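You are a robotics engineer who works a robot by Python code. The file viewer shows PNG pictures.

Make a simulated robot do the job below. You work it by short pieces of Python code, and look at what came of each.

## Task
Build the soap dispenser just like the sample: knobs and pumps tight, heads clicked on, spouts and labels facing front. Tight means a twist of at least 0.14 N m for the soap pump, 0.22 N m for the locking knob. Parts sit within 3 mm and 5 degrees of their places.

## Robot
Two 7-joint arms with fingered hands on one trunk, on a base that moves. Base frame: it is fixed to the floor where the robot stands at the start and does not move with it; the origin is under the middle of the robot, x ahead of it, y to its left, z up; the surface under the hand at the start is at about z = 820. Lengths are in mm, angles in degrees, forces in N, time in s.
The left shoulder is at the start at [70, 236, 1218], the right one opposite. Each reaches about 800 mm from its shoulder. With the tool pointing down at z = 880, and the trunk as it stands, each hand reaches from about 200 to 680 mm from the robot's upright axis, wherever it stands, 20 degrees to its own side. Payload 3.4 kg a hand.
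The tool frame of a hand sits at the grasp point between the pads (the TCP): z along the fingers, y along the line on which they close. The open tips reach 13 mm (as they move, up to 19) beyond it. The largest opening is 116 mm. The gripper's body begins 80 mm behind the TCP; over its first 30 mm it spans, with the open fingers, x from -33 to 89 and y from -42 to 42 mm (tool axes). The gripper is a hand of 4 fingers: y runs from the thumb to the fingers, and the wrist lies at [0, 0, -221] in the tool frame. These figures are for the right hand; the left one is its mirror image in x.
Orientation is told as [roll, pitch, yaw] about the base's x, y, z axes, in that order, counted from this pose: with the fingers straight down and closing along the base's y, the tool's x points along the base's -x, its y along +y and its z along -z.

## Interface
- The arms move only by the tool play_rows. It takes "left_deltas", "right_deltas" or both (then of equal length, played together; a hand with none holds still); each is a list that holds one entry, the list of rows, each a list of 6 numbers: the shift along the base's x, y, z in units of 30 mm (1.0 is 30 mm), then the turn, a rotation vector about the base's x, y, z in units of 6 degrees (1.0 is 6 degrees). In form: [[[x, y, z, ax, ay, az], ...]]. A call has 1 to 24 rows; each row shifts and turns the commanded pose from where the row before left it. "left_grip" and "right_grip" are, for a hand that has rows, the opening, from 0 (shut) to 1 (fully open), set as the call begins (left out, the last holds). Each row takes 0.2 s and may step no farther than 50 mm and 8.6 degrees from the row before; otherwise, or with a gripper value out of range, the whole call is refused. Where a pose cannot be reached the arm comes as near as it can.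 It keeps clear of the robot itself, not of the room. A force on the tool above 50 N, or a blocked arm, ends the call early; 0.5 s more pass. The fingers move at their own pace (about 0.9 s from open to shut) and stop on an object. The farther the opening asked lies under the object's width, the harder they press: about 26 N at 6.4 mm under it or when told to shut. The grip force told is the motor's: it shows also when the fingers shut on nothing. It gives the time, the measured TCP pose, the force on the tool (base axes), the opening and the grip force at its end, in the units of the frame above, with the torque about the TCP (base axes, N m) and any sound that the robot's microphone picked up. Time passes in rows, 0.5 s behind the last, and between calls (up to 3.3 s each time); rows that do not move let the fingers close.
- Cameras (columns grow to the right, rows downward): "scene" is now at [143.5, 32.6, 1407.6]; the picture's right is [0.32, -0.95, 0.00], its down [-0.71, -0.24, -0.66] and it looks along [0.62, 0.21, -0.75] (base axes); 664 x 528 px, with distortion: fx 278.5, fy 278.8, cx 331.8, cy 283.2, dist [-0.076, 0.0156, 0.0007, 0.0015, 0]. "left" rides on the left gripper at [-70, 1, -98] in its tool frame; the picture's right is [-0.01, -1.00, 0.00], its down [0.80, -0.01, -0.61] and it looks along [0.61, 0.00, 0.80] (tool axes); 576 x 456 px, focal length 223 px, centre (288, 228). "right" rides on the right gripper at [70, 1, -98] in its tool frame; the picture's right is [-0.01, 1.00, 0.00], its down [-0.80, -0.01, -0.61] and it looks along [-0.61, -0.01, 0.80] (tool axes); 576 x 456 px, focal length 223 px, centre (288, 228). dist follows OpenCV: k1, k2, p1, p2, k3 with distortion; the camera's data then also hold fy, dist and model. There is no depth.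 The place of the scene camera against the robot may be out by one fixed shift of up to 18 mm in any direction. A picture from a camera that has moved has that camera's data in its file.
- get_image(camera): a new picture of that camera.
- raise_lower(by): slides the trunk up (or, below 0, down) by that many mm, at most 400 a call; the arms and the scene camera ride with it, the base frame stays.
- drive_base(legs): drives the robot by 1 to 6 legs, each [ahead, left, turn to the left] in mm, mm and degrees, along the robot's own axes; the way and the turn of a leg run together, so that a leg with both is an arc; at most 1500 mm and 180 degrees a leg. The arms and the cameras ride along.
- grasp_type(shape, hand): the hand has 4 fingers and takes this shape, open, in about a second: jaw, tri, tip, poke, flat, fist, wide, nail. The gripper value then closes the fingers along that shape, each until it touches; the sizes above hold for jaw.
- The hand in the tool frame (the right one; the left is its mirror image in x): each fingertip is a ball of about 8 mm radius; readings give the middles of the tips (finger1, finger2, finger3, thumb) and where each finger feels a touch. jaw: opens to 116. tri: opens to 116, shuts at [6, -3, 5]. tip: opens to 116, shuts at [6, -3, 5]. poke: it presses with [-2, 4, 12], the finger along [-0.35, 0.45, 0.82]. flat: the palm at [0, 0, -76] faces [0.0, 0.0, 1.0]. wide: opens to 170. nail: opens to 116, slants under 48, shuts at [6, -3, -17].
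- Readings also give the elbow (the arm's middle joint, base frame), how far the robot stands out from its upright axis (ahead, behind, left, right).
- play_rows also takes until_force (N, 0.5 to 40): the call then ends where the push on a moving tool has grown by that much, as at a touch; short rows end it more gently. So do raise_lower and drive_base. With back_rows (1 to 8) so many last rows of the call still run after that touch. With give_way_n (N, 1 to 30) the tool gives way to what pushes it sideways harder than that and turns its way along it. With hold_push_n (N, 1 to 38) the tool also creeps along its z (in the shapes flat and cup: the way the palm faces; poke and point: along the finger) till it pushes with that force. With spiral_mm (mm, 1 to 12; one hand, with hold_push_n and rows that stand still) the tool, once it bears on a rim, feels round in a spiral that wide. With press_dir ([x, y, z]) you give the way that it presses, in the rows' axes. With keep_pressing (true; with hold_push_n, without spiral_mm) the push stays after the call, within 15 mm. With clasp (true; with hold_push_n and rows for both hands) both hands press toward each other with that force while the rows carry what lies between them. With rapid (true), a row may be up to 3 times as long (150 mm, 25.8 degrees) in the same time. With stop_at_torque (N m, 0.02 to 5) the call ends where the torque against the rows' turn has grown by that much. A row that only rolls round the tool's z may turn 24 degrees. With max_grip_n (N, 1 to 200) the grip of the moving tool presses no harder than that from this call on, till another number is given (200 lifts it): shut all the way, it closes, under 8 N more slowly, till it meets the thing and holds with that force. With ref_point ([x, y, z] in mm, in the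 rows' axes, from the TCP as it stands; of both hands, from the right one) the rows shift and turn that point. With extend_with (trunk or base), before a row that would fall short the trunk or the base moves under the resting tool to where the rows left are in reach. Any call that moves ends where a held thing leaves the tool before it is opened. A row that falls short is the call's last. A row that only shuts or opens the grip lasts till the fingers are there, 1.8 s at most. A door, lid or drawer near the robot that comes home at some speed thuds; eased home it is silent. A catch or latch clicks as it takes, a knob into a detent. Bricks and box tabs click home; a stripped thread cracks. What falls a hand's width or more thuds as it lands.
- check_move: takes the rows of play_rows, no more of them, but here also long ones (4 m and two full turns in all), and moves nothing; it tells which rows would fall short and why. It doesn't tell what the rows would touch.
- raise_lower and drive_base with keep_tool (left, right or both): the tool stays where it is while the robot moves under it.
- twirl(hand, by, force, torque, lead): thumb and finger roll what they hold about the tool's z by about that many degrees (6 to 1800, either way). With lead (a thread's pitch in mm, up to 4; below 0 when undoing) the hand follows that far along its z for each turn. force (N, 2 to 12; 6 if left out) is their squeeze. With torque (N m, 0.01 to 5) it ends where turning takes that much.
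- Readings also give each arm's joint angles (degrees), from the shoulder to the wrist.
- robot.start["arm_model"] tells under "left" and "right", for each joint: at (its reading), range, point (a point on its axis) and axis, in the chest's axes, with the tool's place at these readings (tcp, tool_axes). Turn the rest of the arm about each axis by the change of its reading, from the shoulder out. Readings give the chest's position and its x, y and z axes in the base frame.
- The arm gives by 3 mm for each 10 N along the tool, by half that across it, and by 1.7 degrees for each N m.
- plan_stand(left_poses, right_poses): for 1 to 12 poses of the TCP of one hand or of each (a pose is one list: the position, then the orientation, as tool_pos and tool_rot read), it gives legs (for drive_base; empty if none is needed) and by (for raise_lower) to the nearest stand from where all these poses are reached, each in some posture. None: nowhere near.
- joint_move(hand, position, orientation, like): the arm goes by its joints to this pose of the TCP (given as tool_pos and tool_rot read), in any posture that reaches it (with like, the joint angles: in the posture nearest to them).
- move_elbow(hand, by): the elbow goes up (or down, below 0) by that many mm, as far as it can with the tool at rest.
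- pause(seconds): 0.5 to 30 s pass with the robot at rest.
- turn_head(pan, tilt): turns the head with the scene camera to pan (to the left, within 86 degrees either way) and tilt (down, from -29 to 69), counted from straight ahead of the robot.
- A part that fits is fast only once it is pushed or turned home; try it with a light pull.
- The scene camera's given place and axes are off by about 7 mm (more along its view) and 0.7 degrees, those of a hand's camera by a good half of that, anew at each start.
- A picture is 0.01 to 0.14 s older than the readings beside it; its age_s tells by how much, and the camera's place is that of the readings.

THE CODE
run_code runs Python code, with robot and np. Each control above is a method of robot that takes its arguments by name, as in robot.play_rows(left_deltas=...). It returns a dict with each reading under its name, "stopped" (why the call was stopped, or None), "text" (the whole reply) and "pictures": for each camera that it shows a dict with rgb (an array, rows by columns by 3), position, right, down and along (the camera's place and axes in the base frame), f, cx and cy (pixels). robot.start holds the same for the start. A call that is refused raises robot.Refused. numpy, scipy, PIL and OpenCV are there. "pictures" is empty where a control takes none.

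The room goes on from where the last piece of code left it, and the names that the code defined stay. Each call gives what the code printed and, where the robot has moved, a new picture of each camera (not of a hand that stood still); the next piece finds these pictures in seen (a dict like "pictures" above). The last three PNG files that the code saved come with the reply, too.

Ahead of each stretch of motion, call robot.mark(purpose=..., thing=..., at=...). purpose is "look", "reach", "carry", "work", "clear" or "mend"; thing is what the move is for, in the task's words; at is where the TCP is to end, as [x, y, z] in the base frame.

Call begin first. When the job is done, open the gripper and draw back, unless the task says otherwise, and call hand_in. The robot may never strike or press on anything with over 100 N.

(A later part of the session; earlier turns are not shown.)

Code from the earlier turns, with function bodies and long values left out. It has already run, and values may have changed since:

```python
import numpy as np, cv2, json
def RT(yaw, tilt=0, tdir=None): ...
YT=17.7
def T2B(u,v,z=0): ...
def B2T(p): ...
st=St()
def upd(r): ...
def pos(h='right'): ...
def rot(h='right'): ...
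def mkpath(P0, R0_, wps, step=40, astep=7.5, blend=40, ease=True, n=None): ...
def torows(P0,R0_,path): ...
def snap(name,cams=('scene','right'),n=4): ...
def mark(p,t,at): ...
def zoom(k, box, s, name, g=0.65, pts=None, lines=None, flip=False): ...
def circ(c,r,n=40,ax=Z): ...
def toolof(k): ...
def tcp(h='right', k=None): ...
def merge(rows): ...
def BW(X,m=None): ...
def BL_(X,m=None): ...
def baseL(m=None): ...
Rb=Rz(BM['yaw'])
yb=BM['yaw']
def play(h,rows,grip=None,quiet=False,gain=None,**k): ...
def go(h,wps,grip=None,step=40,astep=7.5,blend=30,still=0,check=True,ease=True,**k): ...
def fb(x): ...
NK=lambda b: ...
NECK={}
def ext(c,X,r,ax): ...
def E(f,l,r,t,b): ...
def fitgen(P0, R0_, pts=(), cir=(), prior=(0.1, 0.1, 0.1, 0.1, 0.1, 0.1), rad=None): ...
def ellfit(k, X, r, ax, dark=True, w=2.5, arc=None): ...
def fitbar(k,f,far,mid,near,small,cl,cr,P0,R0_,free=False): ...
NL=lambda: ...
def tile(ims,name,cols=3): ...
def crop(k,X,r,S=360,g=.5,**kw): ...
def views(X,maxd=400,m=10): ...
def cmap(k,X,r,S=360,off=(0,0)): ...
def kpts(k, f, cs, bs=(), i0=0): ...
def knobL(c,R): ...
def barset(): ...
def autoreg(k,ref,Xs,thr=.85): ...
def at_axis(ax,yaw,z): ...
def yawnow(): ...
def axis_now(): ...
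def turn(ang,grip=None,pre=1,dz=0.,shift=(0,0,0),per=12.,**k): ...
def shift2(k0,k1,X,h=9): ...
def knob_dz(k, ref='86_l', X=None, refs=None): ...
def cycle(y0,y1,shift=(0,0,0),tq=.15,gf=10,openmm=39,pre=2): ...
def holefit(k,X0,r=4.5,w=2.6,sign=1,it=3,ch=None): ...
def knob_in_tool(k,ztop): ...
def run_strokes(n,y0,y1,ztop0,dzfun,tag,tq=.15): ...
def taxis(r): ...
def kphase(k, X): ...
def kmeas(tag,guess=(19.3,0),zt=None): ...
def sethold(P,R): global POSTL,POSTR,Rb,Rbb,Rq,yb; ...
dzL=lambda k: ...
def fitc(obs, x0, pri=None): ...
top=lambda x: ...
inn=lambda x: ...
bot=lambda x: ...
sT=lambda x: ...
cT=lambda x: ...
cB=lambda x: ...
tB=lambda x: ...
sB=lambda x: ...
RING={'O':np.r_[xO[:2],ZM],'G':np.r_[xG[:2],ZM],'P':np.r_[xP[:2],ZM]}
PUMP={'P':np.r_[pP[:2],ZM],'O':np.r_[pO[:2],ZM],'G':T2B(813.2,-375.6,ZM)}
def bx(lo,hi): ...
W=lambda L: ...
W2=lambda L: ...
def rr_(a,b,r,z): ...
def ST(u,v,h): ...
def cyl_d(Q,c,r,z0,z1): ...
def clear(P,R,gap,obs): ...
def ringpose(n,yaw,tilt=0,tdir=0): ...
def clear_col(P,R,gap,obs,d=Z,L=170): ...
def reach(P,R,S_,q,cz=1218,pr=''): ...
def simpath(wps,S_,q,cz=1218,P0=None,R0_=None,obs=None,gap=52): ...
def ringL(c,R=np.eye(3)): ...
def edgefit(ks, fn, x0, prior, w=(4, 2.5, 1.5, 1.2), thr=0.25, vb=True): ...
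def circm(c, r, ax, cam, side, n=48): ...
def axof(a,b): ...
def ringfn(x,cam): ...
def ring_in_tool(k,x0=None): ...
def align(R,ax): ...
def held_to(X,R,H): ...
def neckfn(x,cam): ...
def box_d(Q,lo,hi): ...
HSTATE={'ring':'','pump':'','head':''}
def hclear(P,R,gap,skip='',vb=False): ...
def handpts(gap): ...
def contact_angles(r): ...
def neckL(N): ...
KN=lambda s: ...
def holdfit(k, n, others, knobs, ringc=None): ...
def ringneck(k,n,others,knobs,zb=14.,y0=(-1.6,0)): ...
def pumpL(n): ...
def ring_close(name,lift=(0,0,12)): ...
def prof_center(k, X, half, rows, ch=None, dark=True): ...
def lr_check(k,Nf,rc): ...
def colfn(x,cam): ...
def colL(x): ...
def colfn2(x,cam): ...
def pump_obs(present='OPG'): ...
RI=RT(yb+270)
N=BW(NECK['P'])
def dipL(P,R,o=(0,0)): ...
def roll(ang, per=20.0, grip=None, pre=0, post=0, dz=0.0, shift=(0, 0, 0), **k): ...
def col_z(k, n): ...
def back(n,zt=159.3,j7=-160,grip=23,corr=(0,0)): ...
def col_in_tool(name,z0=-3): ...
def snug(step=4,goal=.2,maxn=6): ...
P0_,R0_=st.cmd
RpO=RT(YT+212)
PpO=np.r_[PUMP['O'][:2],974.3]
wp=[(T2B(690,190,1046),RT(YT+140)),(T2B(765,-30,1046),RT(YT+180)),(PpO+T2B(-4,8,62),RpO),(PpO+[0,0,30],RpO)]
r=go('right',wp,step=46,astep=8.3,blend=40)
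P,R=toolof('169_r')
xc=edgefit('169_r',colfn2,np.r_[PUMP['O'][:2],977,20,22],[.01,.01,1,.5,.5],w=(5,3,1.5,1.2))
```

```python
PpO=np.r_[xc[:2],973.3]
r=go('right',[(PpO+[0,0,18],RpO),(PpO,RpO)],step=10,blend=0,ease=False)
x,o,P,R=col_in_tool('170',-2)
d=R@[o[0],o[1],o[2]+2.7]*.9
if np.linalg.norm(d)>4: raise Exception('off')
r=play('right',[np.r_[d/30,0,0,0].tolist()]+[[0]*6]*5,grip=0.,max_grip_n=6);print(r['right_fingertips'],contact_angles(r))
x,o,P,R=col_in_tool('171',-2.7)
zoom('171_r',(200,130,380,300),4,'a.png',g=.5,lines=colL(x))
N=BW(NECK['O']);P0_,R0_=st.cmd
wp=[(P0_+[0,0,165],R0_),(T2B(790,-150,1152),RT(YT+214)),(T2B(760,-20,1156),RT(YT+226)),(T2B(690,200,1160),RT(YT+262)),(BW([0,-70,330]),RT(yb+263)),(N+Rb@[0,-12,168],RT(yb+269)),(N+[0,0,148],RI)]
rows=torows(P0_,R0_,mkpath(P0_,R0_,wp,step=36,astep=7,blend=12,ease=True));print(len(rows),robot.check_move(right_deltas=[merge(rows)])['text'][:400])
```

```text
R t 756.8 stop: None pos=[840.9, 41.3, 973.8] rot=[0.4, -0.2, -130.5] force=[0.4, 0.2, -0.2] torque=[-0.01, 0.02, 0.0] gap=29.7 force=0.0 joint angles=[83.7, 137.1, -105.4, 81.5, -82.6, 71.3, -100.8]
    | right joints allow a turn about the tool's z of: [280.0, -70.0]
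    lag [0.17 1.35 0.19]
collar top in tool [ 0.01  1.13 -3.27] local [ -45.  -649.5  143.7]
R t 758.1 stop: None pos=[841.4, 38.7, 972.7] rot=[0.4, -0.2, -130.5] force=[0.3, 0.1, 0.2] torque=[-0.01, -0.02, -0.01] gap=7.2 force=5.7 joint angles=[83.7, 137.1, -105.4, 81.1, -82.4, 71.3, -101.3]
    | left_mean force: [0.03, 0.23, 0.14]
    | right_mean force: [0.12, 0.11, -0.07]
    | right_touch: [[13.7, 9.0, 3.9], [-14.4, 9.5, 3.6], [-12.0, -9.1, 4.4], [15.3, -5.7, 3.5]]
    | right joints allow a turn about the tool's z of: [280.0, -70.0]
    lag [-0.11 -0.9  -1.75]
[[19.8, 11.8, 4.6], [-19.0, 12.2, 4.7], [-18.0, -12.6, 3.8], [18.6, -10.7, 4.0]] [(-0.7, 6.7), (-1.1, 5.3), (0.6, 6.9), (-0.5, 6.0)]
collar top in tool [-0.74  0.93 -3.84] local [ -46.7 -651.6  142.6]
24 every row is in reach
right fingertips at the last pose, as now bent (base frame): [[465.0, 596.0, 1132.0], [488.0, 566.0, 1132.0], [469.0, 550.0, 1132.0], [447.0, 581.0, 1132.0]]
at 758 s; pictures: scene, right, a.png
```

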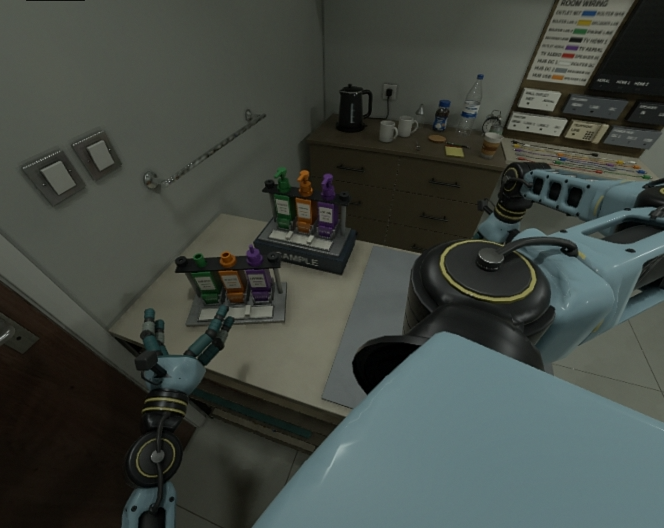

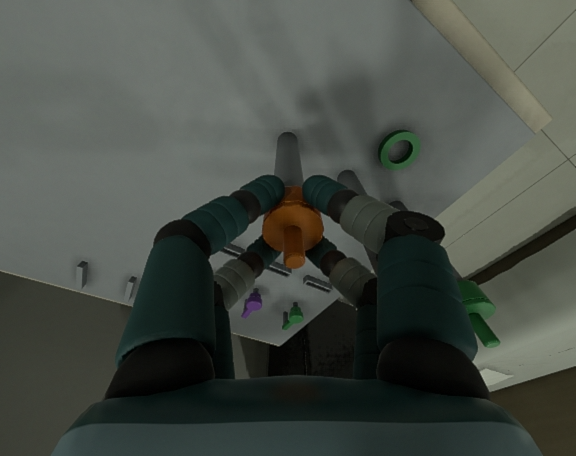

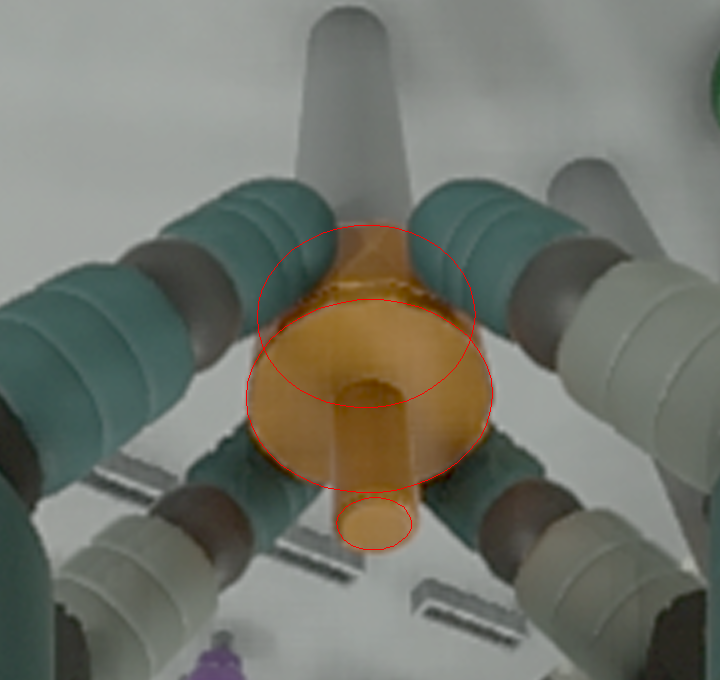

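```python
mark('carry','orange pump',N+[0,0,8])
r=go('right',[(P0_+[0,0,168],R0_)],step=22);print(contact_angles(r))
snap('172',('right',));P,R=toolof('172_r')
if r['stopped'] or pos('right')[2]<1135 or None in contact_angles(r): raise Exception('check')
wp=[(T2B(790,-150,1152),RT(YT+214)),(T2B(760,-20,1158),RT(YT+226)),(T2B(700,200,1162),RT(YT+262)),(BW([26,-70,330]),RT(yb+263)),(N+Rb@[5,-12,168],RT(yb+269)),(N+[0,0,148],RI)]
r=go('right',wp,step=40,astep=7,blend=30);print(contact_angles(r))
snap('173',('right','left'));P,R=toolof('173_r')
tile([crop('173_r',N+[0,0,10],40,S=700,lines=neckL(N)+dipL(P,R)),crop('173_r',N+[0,0,10],40,S=700),crop('173_l',N+[0,0,70],110,S=700,lines=neckL(N)+dipL(P,R)),crop('173_l',N+[0,0,5],36,S=700)],'a.png',2)
```

```text
R t 760.3 stop: None pos=[841.4, 40.2, 1143.5] rot=[0.4, -0.1, -130.5] force=[0.1, 0.9, 0.3] torque=[-0.03, 0.02, 0.0] gap=6.7 force=6.3 joint angles=[70.2, 141.9, -78.4, 81.0, -75.0, 91.4, -102.5]
    | right_touch: [[13.1, 10.5, 4.8], [-13.9, 9.2, 4.1], [-12.4, -8.5, 3.6], [14.6, -6.3, 4.2]]
    | right joints allow a turn about the tool's z of: [340.0, -70.0]
    lag [-0.83  0.93  1.6 ]
[(1.5, 5.6), (-0.2, 5.4), (-0.8, 7.3), (0.4, 5.6)]
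R t 765.3 stop: None pos=[467.0, 575.8, 1135.1] rot=[-0.2, 0.0, -50.8] force=[-0.5, 0.0, -0.2] torque=[0.01, 0.01, -0.01] gap=7.1 force=6.2 joint angles=[86.1, 41.5, -62.8, 52.3, -107.9, 107.2, -115.9]
    | right_touch: [[14.1, 9.5, 4.1], [-14.5, 8.2, 3.6], [-12.7, -7.5, 3.9], [14.5, -6.3, 4.1]]
    | right joints allow a turn about the tool's z of: [290.0, -50.0]
    lag [-0.06  2.55  0.36]
[(0.8, 5.1), (-0.7, 5.2), (0.2, 6.4), (-0.5, 5.3)]
at 765 s; pictures: scene, right, a.png
```

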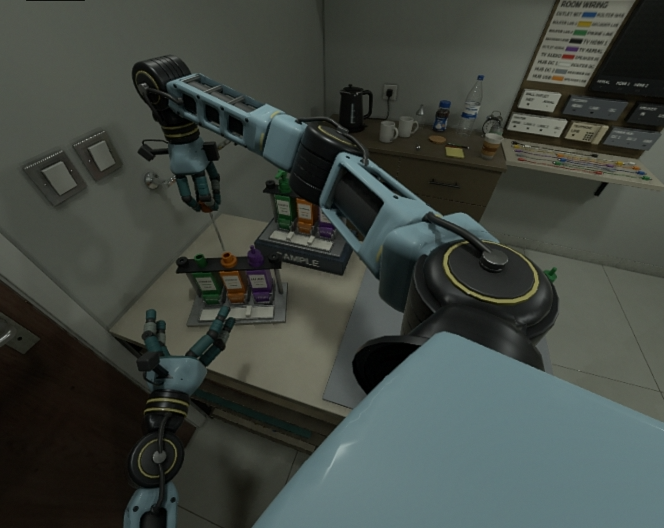

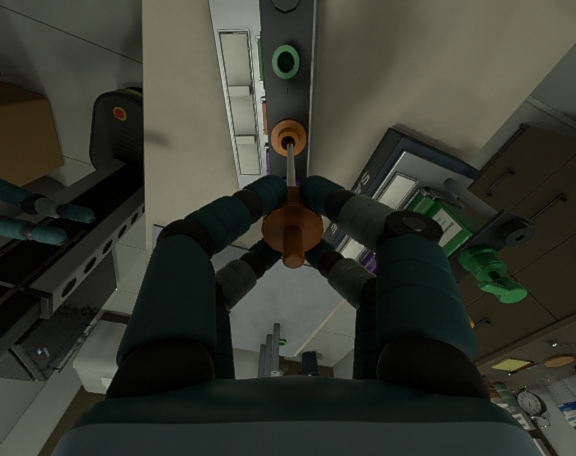

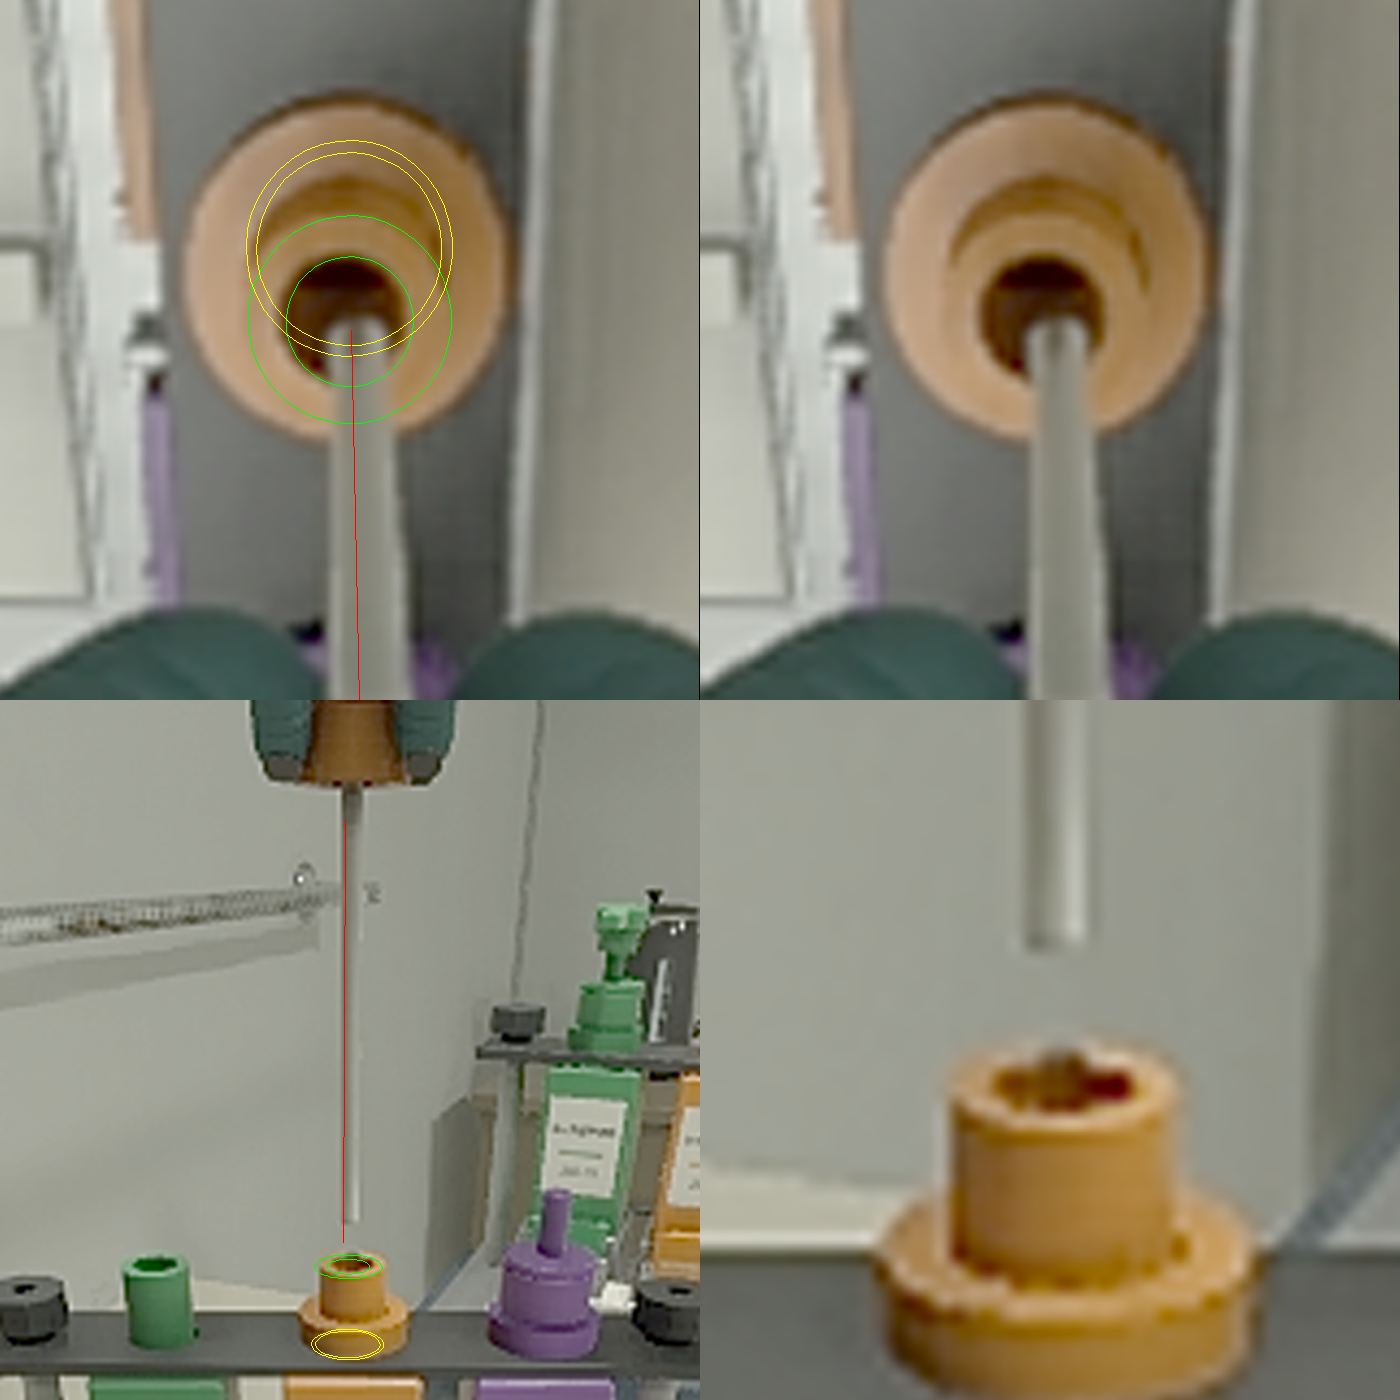

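```python
rows=[np.r_[Rb@[-1.6,-.6,-5]/30,0,0,0].tolist()]+[[0,0,-5/30,0,0,0]]*4
r=play('right',rows,until_force=2.)
if r['stopped']: raise Exception('touch')
dz=1013-pos('right')[2];w_=np.array([1,2,3,3,3,3,2,1.]);r=play('right',[[0,0,dz*a/w_.sum()/30,0,0,0] for a in w_]);print(contact_angles(r))
x,o,P,R=col_in_tool('174',-3.5)
tile([crop('174_r',N+[0,0,5],40,S=700,lines=neckL(N)+colL(x)),crop('174_r',N+[0,0,5],40,S=700),crop('174_l',N+[0,0,10],36,S=700)],'a.png',2)
print('left cam neck',prof_center('174_l',N,12,[-6,-8,-10,-12]),'collar',prof_center('174_l',N+Rb@[-22,0,0],27,[20,22,24]))
```

```text
R t 767.0 stop: None pos=[464.2, 572.3, 1110.6] rot=[-0.2, 0.0, -50.8] force=[0.3, 0.1, 0.4] torque=[0.0, -0.01, 0.02] gap=8.7 force=5.7 joint angles=[82.7, 43.1, -62.9, 55.5, -107.3, 104.8, -114.3]
    | right_touch: [[14.2, 9.5, 3.2], [-14.4, 8.6, 3.4], [-13.5, -8.2, 3.4], [13.1, -6.9, 3.2]]
    | right joints allow a turn about the tool's z of: [290.0, -50.0]
    lag [-1.82  0.9   0.68]
R t 769.2 stop: None pos=[466.7, 571.2, 1014.2] rot=[-0.2, 0.0, -50.8] force=[-0.9, -0.8, 0.1] torque=[0.01, -0.01, 0.01] gap=8.7 force=6.0 joint angles=[72.7, 43.7, -64.7, 55.9, -107.6, 93.5, -114.4]
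    | right_touch: [[14.3, 8.9, 4.6], [-14.2, 8.7, 3.9], [-12.7, -8.2, 4.8], [13.1, -6.1, 3.9]]
    | right joints allow a turn about the tool's z of: [290.0, -50.0]
    lag [ 0.65 -0.45  1.46]
[(1.5, 5.3), (-0.4, 5.3), (0.2, 6.7), (-0.2, 7.0)]
collar top in tool [-0.21  0.58 -4.81] local [ -1.1  -0.8 185.9]
left cam neck (np.float64(-1.35), np.float64(23.4)) collar (np.float64(-0.67), np.float64(46.76))
at 769 s; pictures: scene, right, a.png
```

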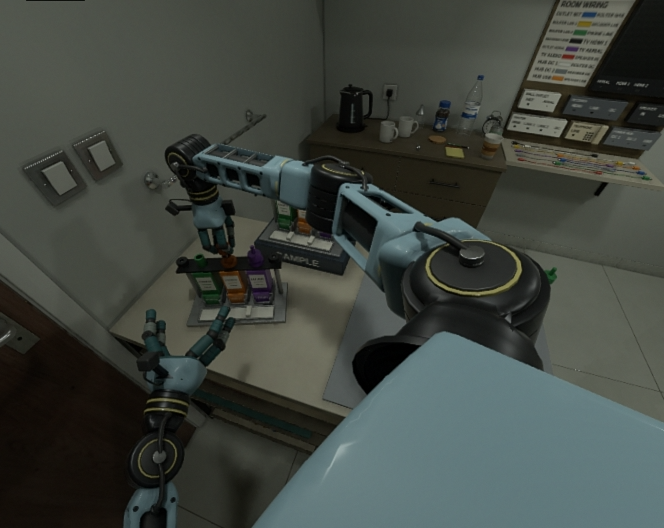

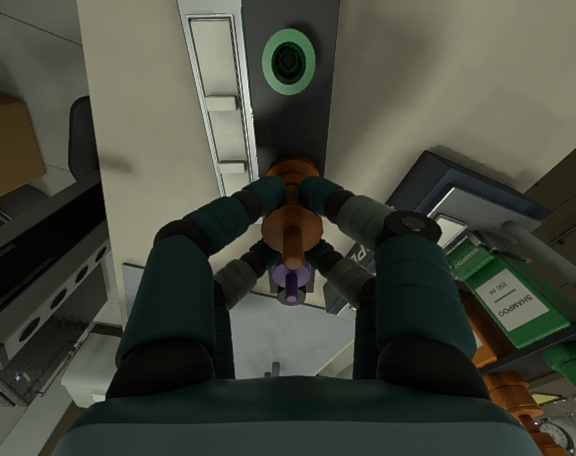

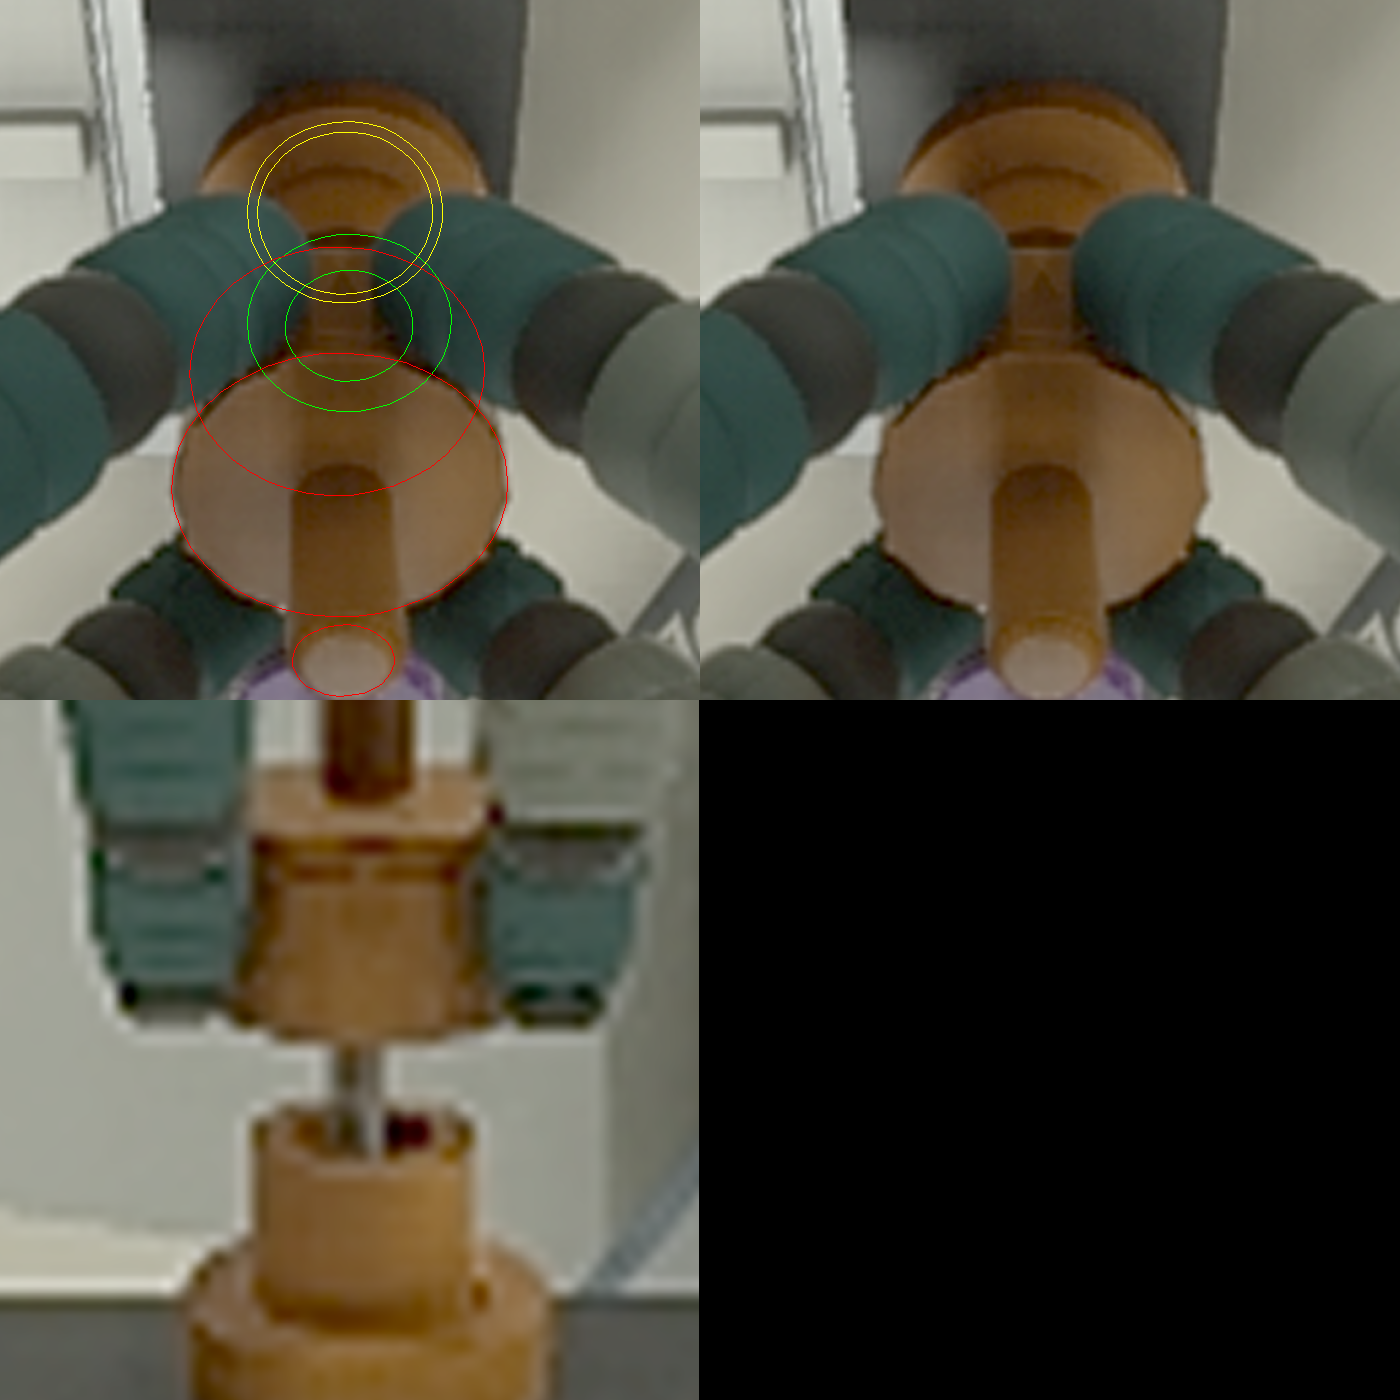

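```python
rows=[np.r_[Rb@[.9,-.3,-4]/30,0,0,0].tolist()]+[[0,0,-2.5/30,0,0,0]]*10
r=play('right',rows,until_force=2.5);print(contact_angles(r),BL_(pos('right')))
mark('work','orange pump',BW(NECK['O'])+[0,0,3])
r=roll(165-r['right_joint angles'][6],per=15,hold_push_n=3.5,stop_at_torque=.1);print(contact_angles(r))
snap('175',('right','left'))
tile([crop('175_r',N+[0,0,5],40,S=700),crop('175_l',N+[0,0,0],36,S=700)],'a.png',2)
```

```text
R t 771.7 stop: stopped in row 10 (right hand): the force on the tool changed by as much as was asked; the commanded pose now lies on the row's line, as far along as the tool got pos=[468.1, 572.2, 993.2] rot=[-0.2, 0.0, -50.8] force=[0.3, 0.5, -0.7] torque=[0.0, 0.01, -0.02] gap=7.2 force=5.9 joint angles=[70.8, 43.3, -65.2, 54.8, -107.7, 91.0, -114.9]
    | right_touch: [[14.5, 8.3, 3.2], [-14.4, 8.0, 3.6], [-13.1, -7.8, 4.4], [15.3, -6.9, 2.9]]
    | right joints allow a turn about the tool's z of: [290.0, -50.0]
    | stopped in row 10 (right hand): the force on the tool changed by as much as was asked; the commanded pose now lies on the row's line, as far along as the tool got
[(0.1, 5.4), (-0.7, 5.4), (1.2, 7.3), (-1.2, 4.8)] [  1.41  -1.87 160.41]
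t776.1 yaw 29.2 j7 162.6 loc [  1.   -2.1 157.6] F [0.7, 2.3, 2.8] T [0.0, -0.04, 0.06] gap 7.6 gf 7.0  []
[(-0.7, 5.3), (0.5, 6.2), (0.3, 6.3), (-0.6, 5.1)]
at 776 s; pictures: scene, right, a.png
```

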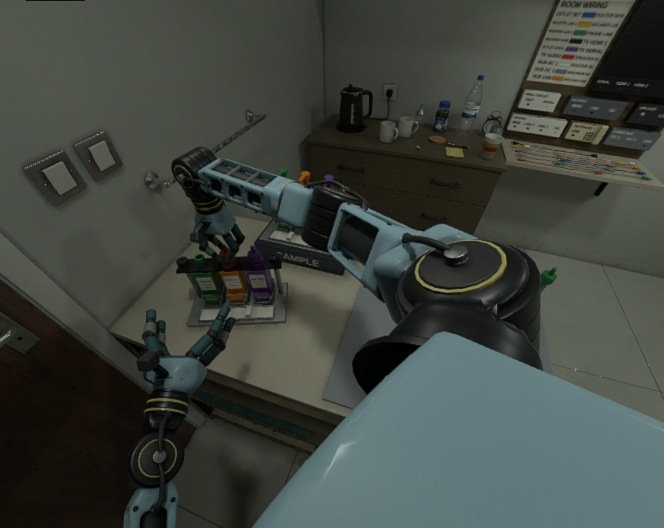

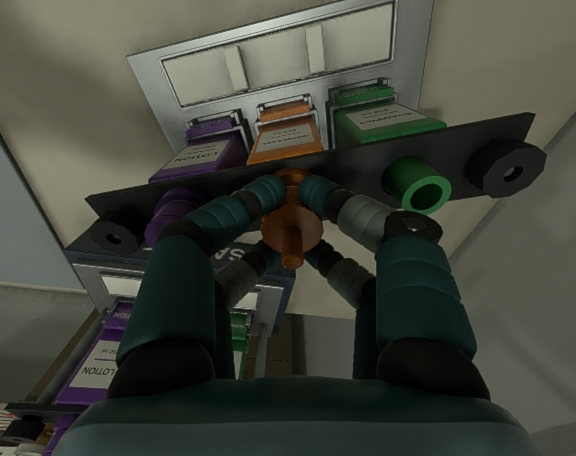

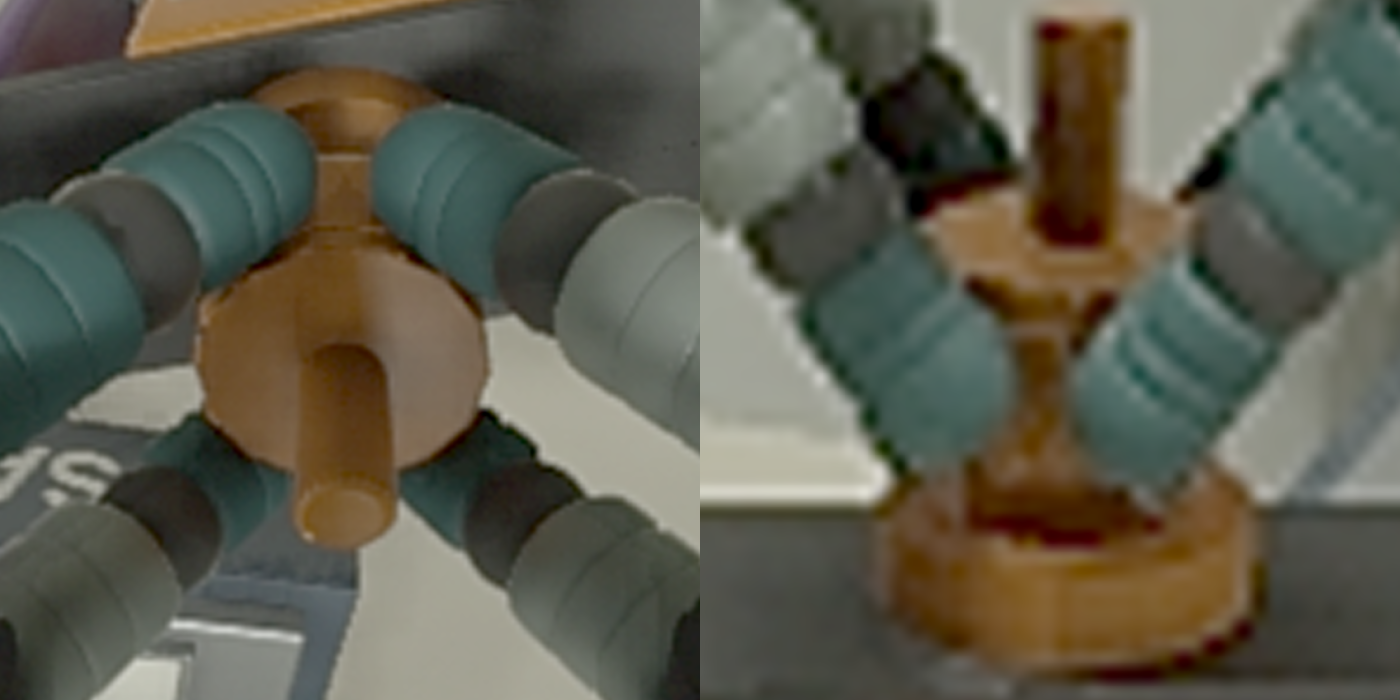

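```python
def stroke(n,name,zt,j7=-160,per=16.3,end=163,gf=7,tq=.1,push=2):
    r=back(n,zt=zt,j7=j7)
    x,o,P,R=col_in_tool(name,-3)
    sh=R@[o[0],o[1],0]*.6
    if np.linalg.norm(sh)>2.5: raise Exception('off centre')
    ang=end-st.r['right_joint angles'][6];k={'hold_push_n':push} if push else {'dz':-ang/120.}
    r=roll(ang,per=max(per,ang/20.9),grip=0,pre=3,shift=sh,stop_at_torque=tq,max_grip_n=gf,**k);print(contact_angles(r));return r
r=stroke('O','176',159.5)
if not r['stopped']: r=stroke('O','177',157.5)
snap('178',('right','left'))
tile([crop('178_r',N+[0,0,3],36,S=700),crop('178_l',N+[0,0,0],36,S=700)],'a.png',2)
```

```text
t780.6 yaw 352.1 j7 -157.3 loc [ -0.4  -2.5 158.9] F [0.5, 0.0, -0.1] T [0.0, -0.02, -0.03] gap 22.5 gf 0.0  []
collar top in tool [ 2.14  1.19 -4.58] local [ -1.8   0.2 163.5]
t787.2 yaw 31.7 j7 161.3 loc [  0.8  -1.9 154.3] F [0.7, 0.3, 0.4] T [0.0, -0.02, 0.01] gap 8.3 gf 4.2  []
[(1.3, 6.2), (-0.5, 5.8), (0.1, 6.1), (0.9, 5.7)]
t791.1 yaw 353.2 j7 -158.5 loc [  0.9  -1.4 157.3] F [0.2, 0.1, -0.2] T [0.0, 0.0, -0.01] gap 23.0 gf 0.1  []
collar top in tool [ 2.28 -0.36 -3.93] local [ -1.4  -0.2 160.7]
t797.8 yaw 31.8 j7 161.5 loc [ -1.4  -0.6 153.3] F [1.7, -0.5, 1.3] T [-0.04, -0.02, -0.01] gap 10.5 gf 5.1  []
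[(0.6, 7.0), (-0.7, 6.1), (0.2, 6.3), (-1.6, 4.5)]
at 798 s; pictures: scene, right, a.png
```

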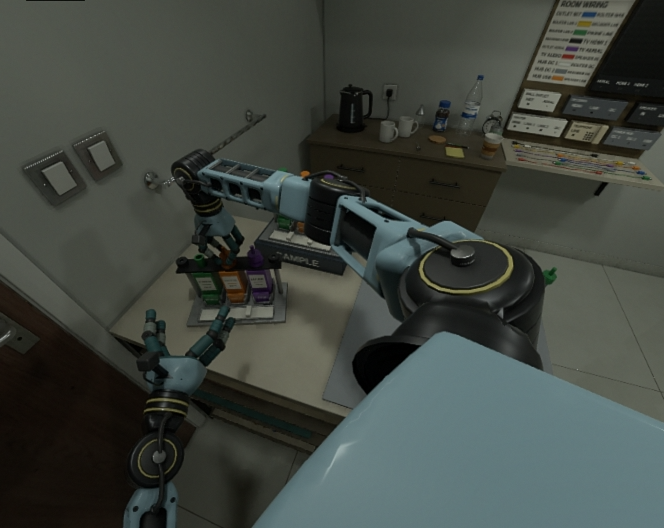

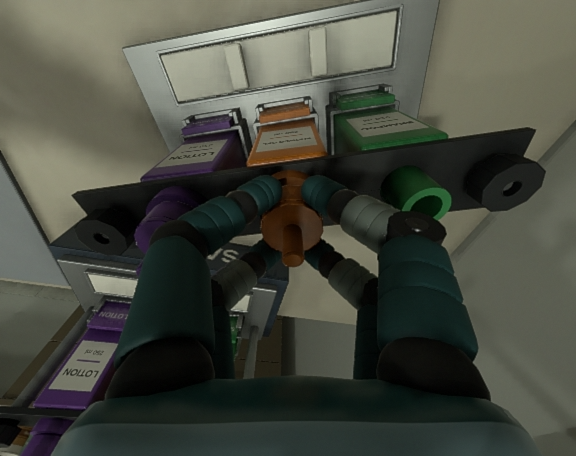

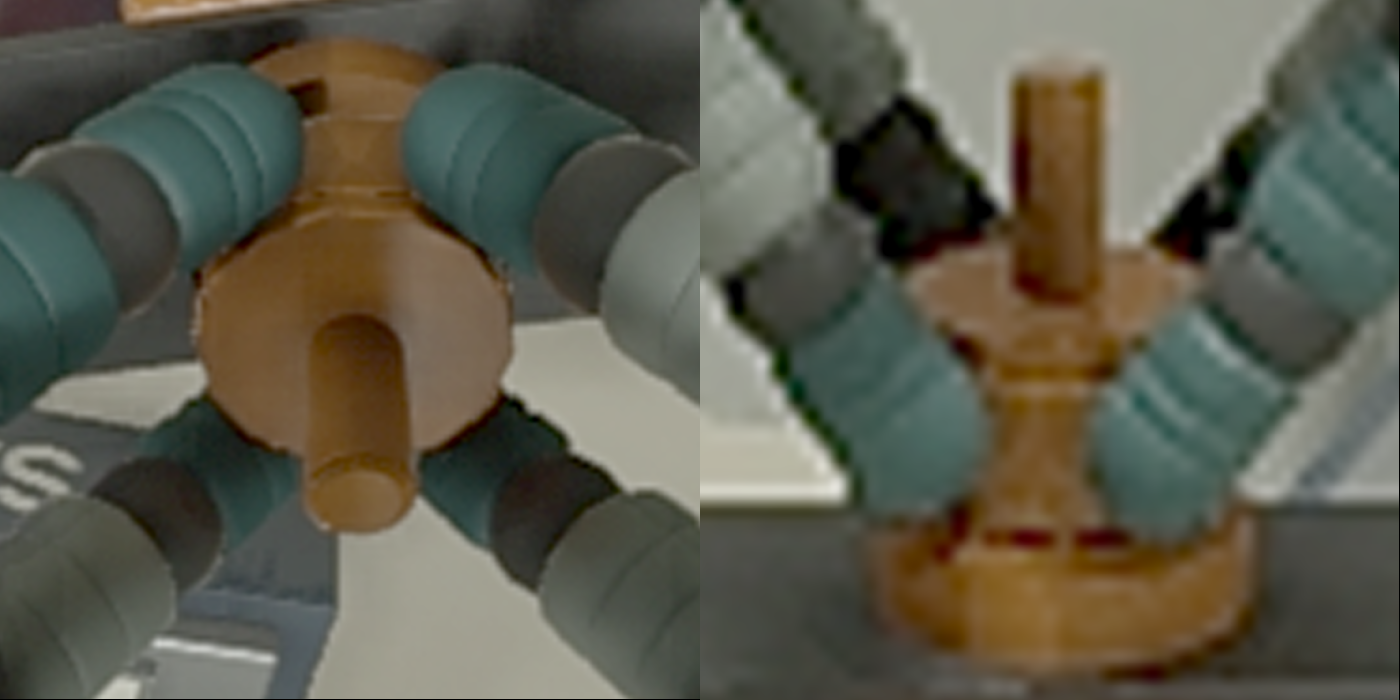

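```python
def rollrows(angs,grip=None,pre=0,shift=(0,0,0),lead=3.,**k):
    z=rot('right')[:,2];rows=[np.r_[np.array(shift,float)/30/max(pre,1),0,0,0].tolist()]*pre+[np.r_[0,0,-lead*a/360/30,z*a/6].tolist() for a in angs]
    g={} if grip is None else {'right_grip':grip/116}
    r=robot.play_rows(right_deltas=[rows],**g,**k);upd(r);st.cmd=None
    snd=[l for l in r['text'].split('\n') if any(w in l.lower() for w in('heard','click','crack','thud'))]
    print('t%.1f yaw %.1f j7 %.1f loc %s F %s T %s gap %.1f gf %.1f'%(r['time'],yawnow(),r['right_joint angles'][6],BL_(pos('right')).round(1),r['right_contact_force'],r['right_wrist_torque'],r['right_finger_gap'],r['right_grasp_force']),(r['stopped'] or '')[:110],snd)
    return r
r=back('O',zt=156,j7=-160)
x,o,P,R=col_in_tool('179',-2)
r=rollrows([17]*9+[12,9,7]+[5]*9,grip=0,pre=3,shift=R@[o[0],o[1],0]*.5,stop_at_torque=.11,max_grip_n=9)
if not r['stopped']: r=rollrows([4]*int(min(24,(168-r['right_joint angles'][6])/4)),stop_at_torque=.11)
snap('180',('right','left'))
tile([crop('180_r',N+[0,0,3],36,S=700),crop('180_l',N+[0,0,0],36,S=700)],'a.png',2)
```

```text
t801.5 yaw 353.5 j7 -158.0 loc [ -2.1  -0.8 155.9] F [0.2, -0.2, -0.3] T [-0.02, -0.02, -0.03] gap 23.1 gf 0.0  []
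collar top in tool [-0.61  0.72 -3.  ] local [ -1.7  -0.1 158.1]
t805.5 yaw 194.1 j7 0.3 loc [ -0.6  -1.4 153.9] F [1.2, 0.8, -0.9] T [0.03, 0.08, -0.11] gap 4.1 gf 8.8 stopped in row 15 (right hand): the torque grew by the amount asked; the commanded pose is now the measured on []
at 805 s; pictures: scene, right, a.png
```

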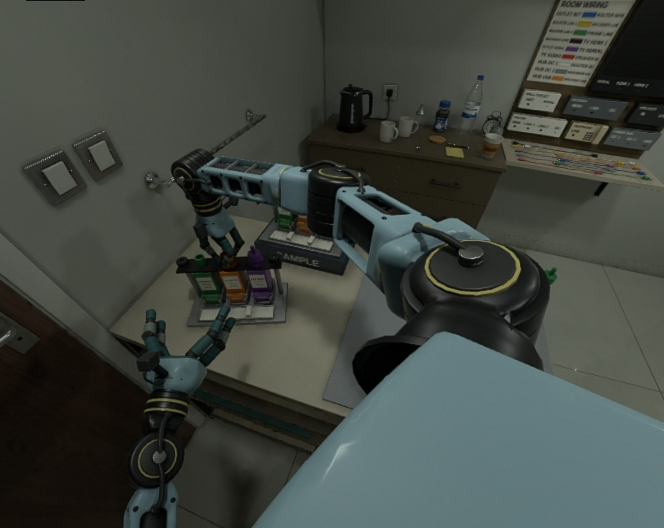

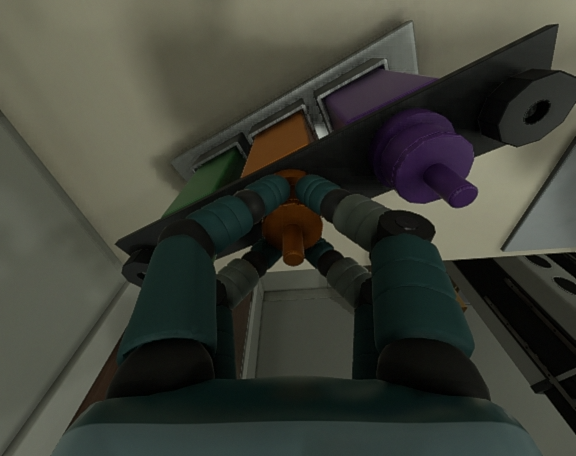

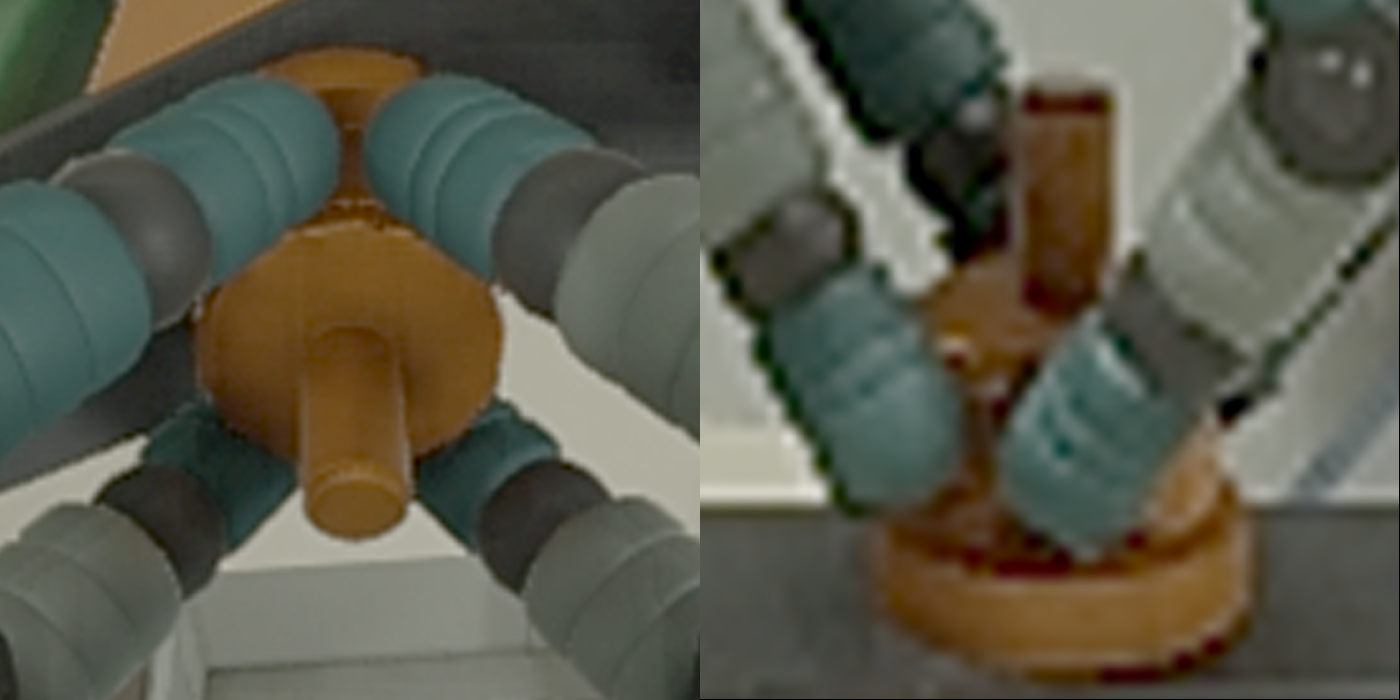

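```python
def snug(goal=.21,maxn=10):
    T=st.r['right_wrist_torque'][2]
    for i in range(maxn):
        step=float(np.clip((goal+.04-T)/.055,1.5,4.5));r=roll(step,per=5,post=1);T=r['right_wrist_torque'][2]
        if T>=goal: break
    print(contact_angles(r),r['right_fingertips']);return r
r=snug()
snap('181',('right','left'))
tile([crop('180_r',N+[0,0,3],36,S=700),crop('181_r',N+[0,0,3],36,S=700)],'a.png',2)
```

```text
t806.5 yaw 189.6 j7 5.2 loc [ -0.7  -1.4 154.1] F [-0.6, 0.0, -0.4] T [-0.01, -0.01, 0.11] gap 3.8 gf 8.7  []
t807.1 yaw 187.6 j7 7.3 loc [ -0.7  -1.6 154.1] F [0.1, 0.6, -0.2] T [0.02, 0.03, 0.19] gap 4.2 gf 8.5  []
t807.9 yaw 186.0 j7 8.5 loc [ -0.1  -0.2 154.4] F [0.1, 0.9, 0.1] T [0.02, 0.02, 0.24] gap 4.2 gf 9.2  []
[(0.3, 4.8), (0.7, 6.6), (-1.4, 5.6), (-0.3, 4.5)] [[19.1, 9.4, 4.1], [-19.2, 12.1, 4.5], [-19.9, -9.1, 5.1], [18.4, -9.0, 4.7]]
at 808 s; pictures: scene, right, a.png
```

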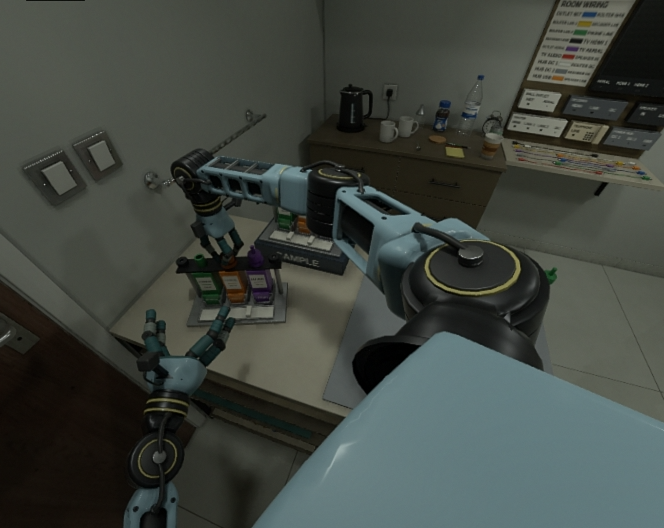

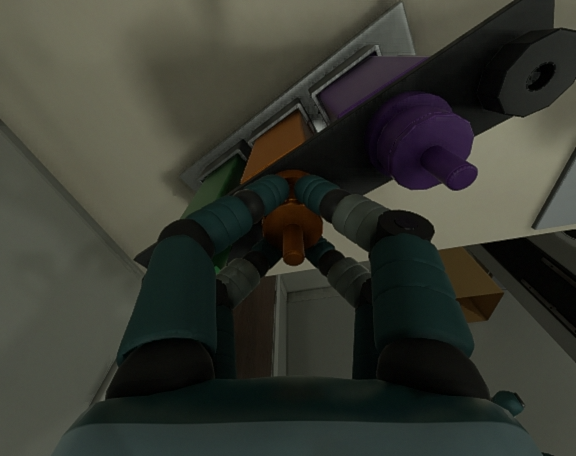

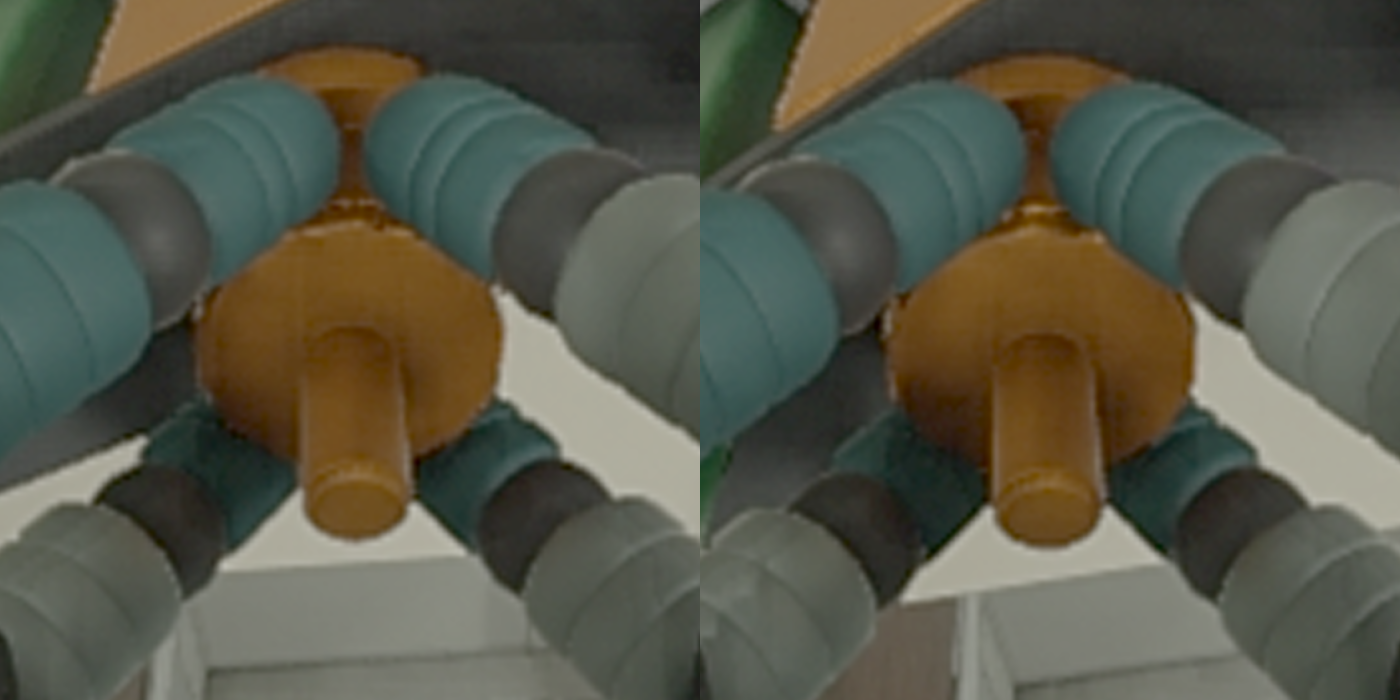

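```python
mark('clear','orange pump',BW([0,0,212]))
r=roll(-3,per=3,grip=26,post=2);print(r.get('right_touch'))
st.cmd=tcp();HSTATE['pump']='PO'
P0_,R0_=st.cmd
r=go('right',[(P0_+[0,0,54],R0_)],step=25,grip=32/116)
snap('182',('right','left'))
zoom('182_l',(195,120,405,290),6,'b.png',g=.55)
obsG=pump_obs('G');res=[]
for yT in np.arange(4,26,2):
    R_=RT(YT+yT)
    for ox in(0,-3,-5,-7):
        for oy in(-4,-2,0,2,4):
            Pg=RING['G']+[0,0,12.3]+R_@[ox,oy,0];gap=2*(np.sqrt(32.5**2-(19+ox)**2)+abs(oy)-8)
            res.append((round(clear_col(Pg,R_,gap,obsG,L=150),1),yT,ox,oy,round(gap)))
print(sorted(res,reverse=True)[:25])
```

```text
t809.1 yaw 188.5 j7 5.8 loc [ -0.5  -0.4 154.3] F [0.0, -0.6, 0.6] T [-0.01, -0.02, 0.01] gap 26.9 gf 0.1  []
None
R t 811.2 stop: None pos=[464.6, 573.2, 1039.3] rot=[0.0, -0.2, -171.5] force=[0.2, 0.5, -0.7] torque=[-0.03, -0.02, 0.01] gap=30.2 force=0.1 joint angles=[77.1, 44.1, -67.9, 55.8, -104.8, 95.4, 6.8]
    | right joints allow a turn about the tool's z of: [170.0, -180.0]
    lag [-0.49  0.56 -1.17]
[(np.float64(11.0), np.int64(8), -5, -4, 51), (np.float64(10.7), np.int64(12), -7, 0, 44), (np.float64(10.7), np.int64(10), -5, -2, 47), (np.float64(10.5), np.int64(10), -7, -2, 48), (np.float64(10.3), np.int64(8), -7, -4, 52), (np.float64(10.2), np.int64(14), -7, 2, 48), (np.float64(9.9), np.int64(6), -3, -4, 49), (np.float64(9.8), np.int64(8), -3, -4, 49), (np.float64(9.6), np.int64(8), -3, -2, 45), (np.float64(9.5), np.int64(12), -5, 0, 43), (np.float64(9.5), np.int64(10), -5, 0, 43), (np.float64(9.2), np.int64(14), -7, 4, 52), (np.float64(9.2), np.int64(12), -5, 2, 47), (np.float64(9.2), np.int64(8), -5, -2, 47), (np.float64(9.0), np.int64(10), -5, -4, 51), (np.float64(9.0), np.int64(10), -7, -4, 52), (np.float64(9.0),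 np.int64(6), -5, -4, 51), (np.float64(8.9), np.int64(12), -7, 2, 48), (np.float64(8.9), np.int64(12), -7, -2, 48), (np.float64(8.8), np.int64(16), -7, 4, 52), (np.float64(8.8), np.int64(14), -7, 0, 44), (np.float64(8.8), np.int64(12), -5, -2, 47), (np.float64(8.7), np.int64(16), -7, 2, 48), (np.float64(8.7), np.int64(10), -3, -2, 45), (np.float64(8.7), np.int64(10), -3, -4, 49)]
at 811 s; pictures: scene, right, b.png
```

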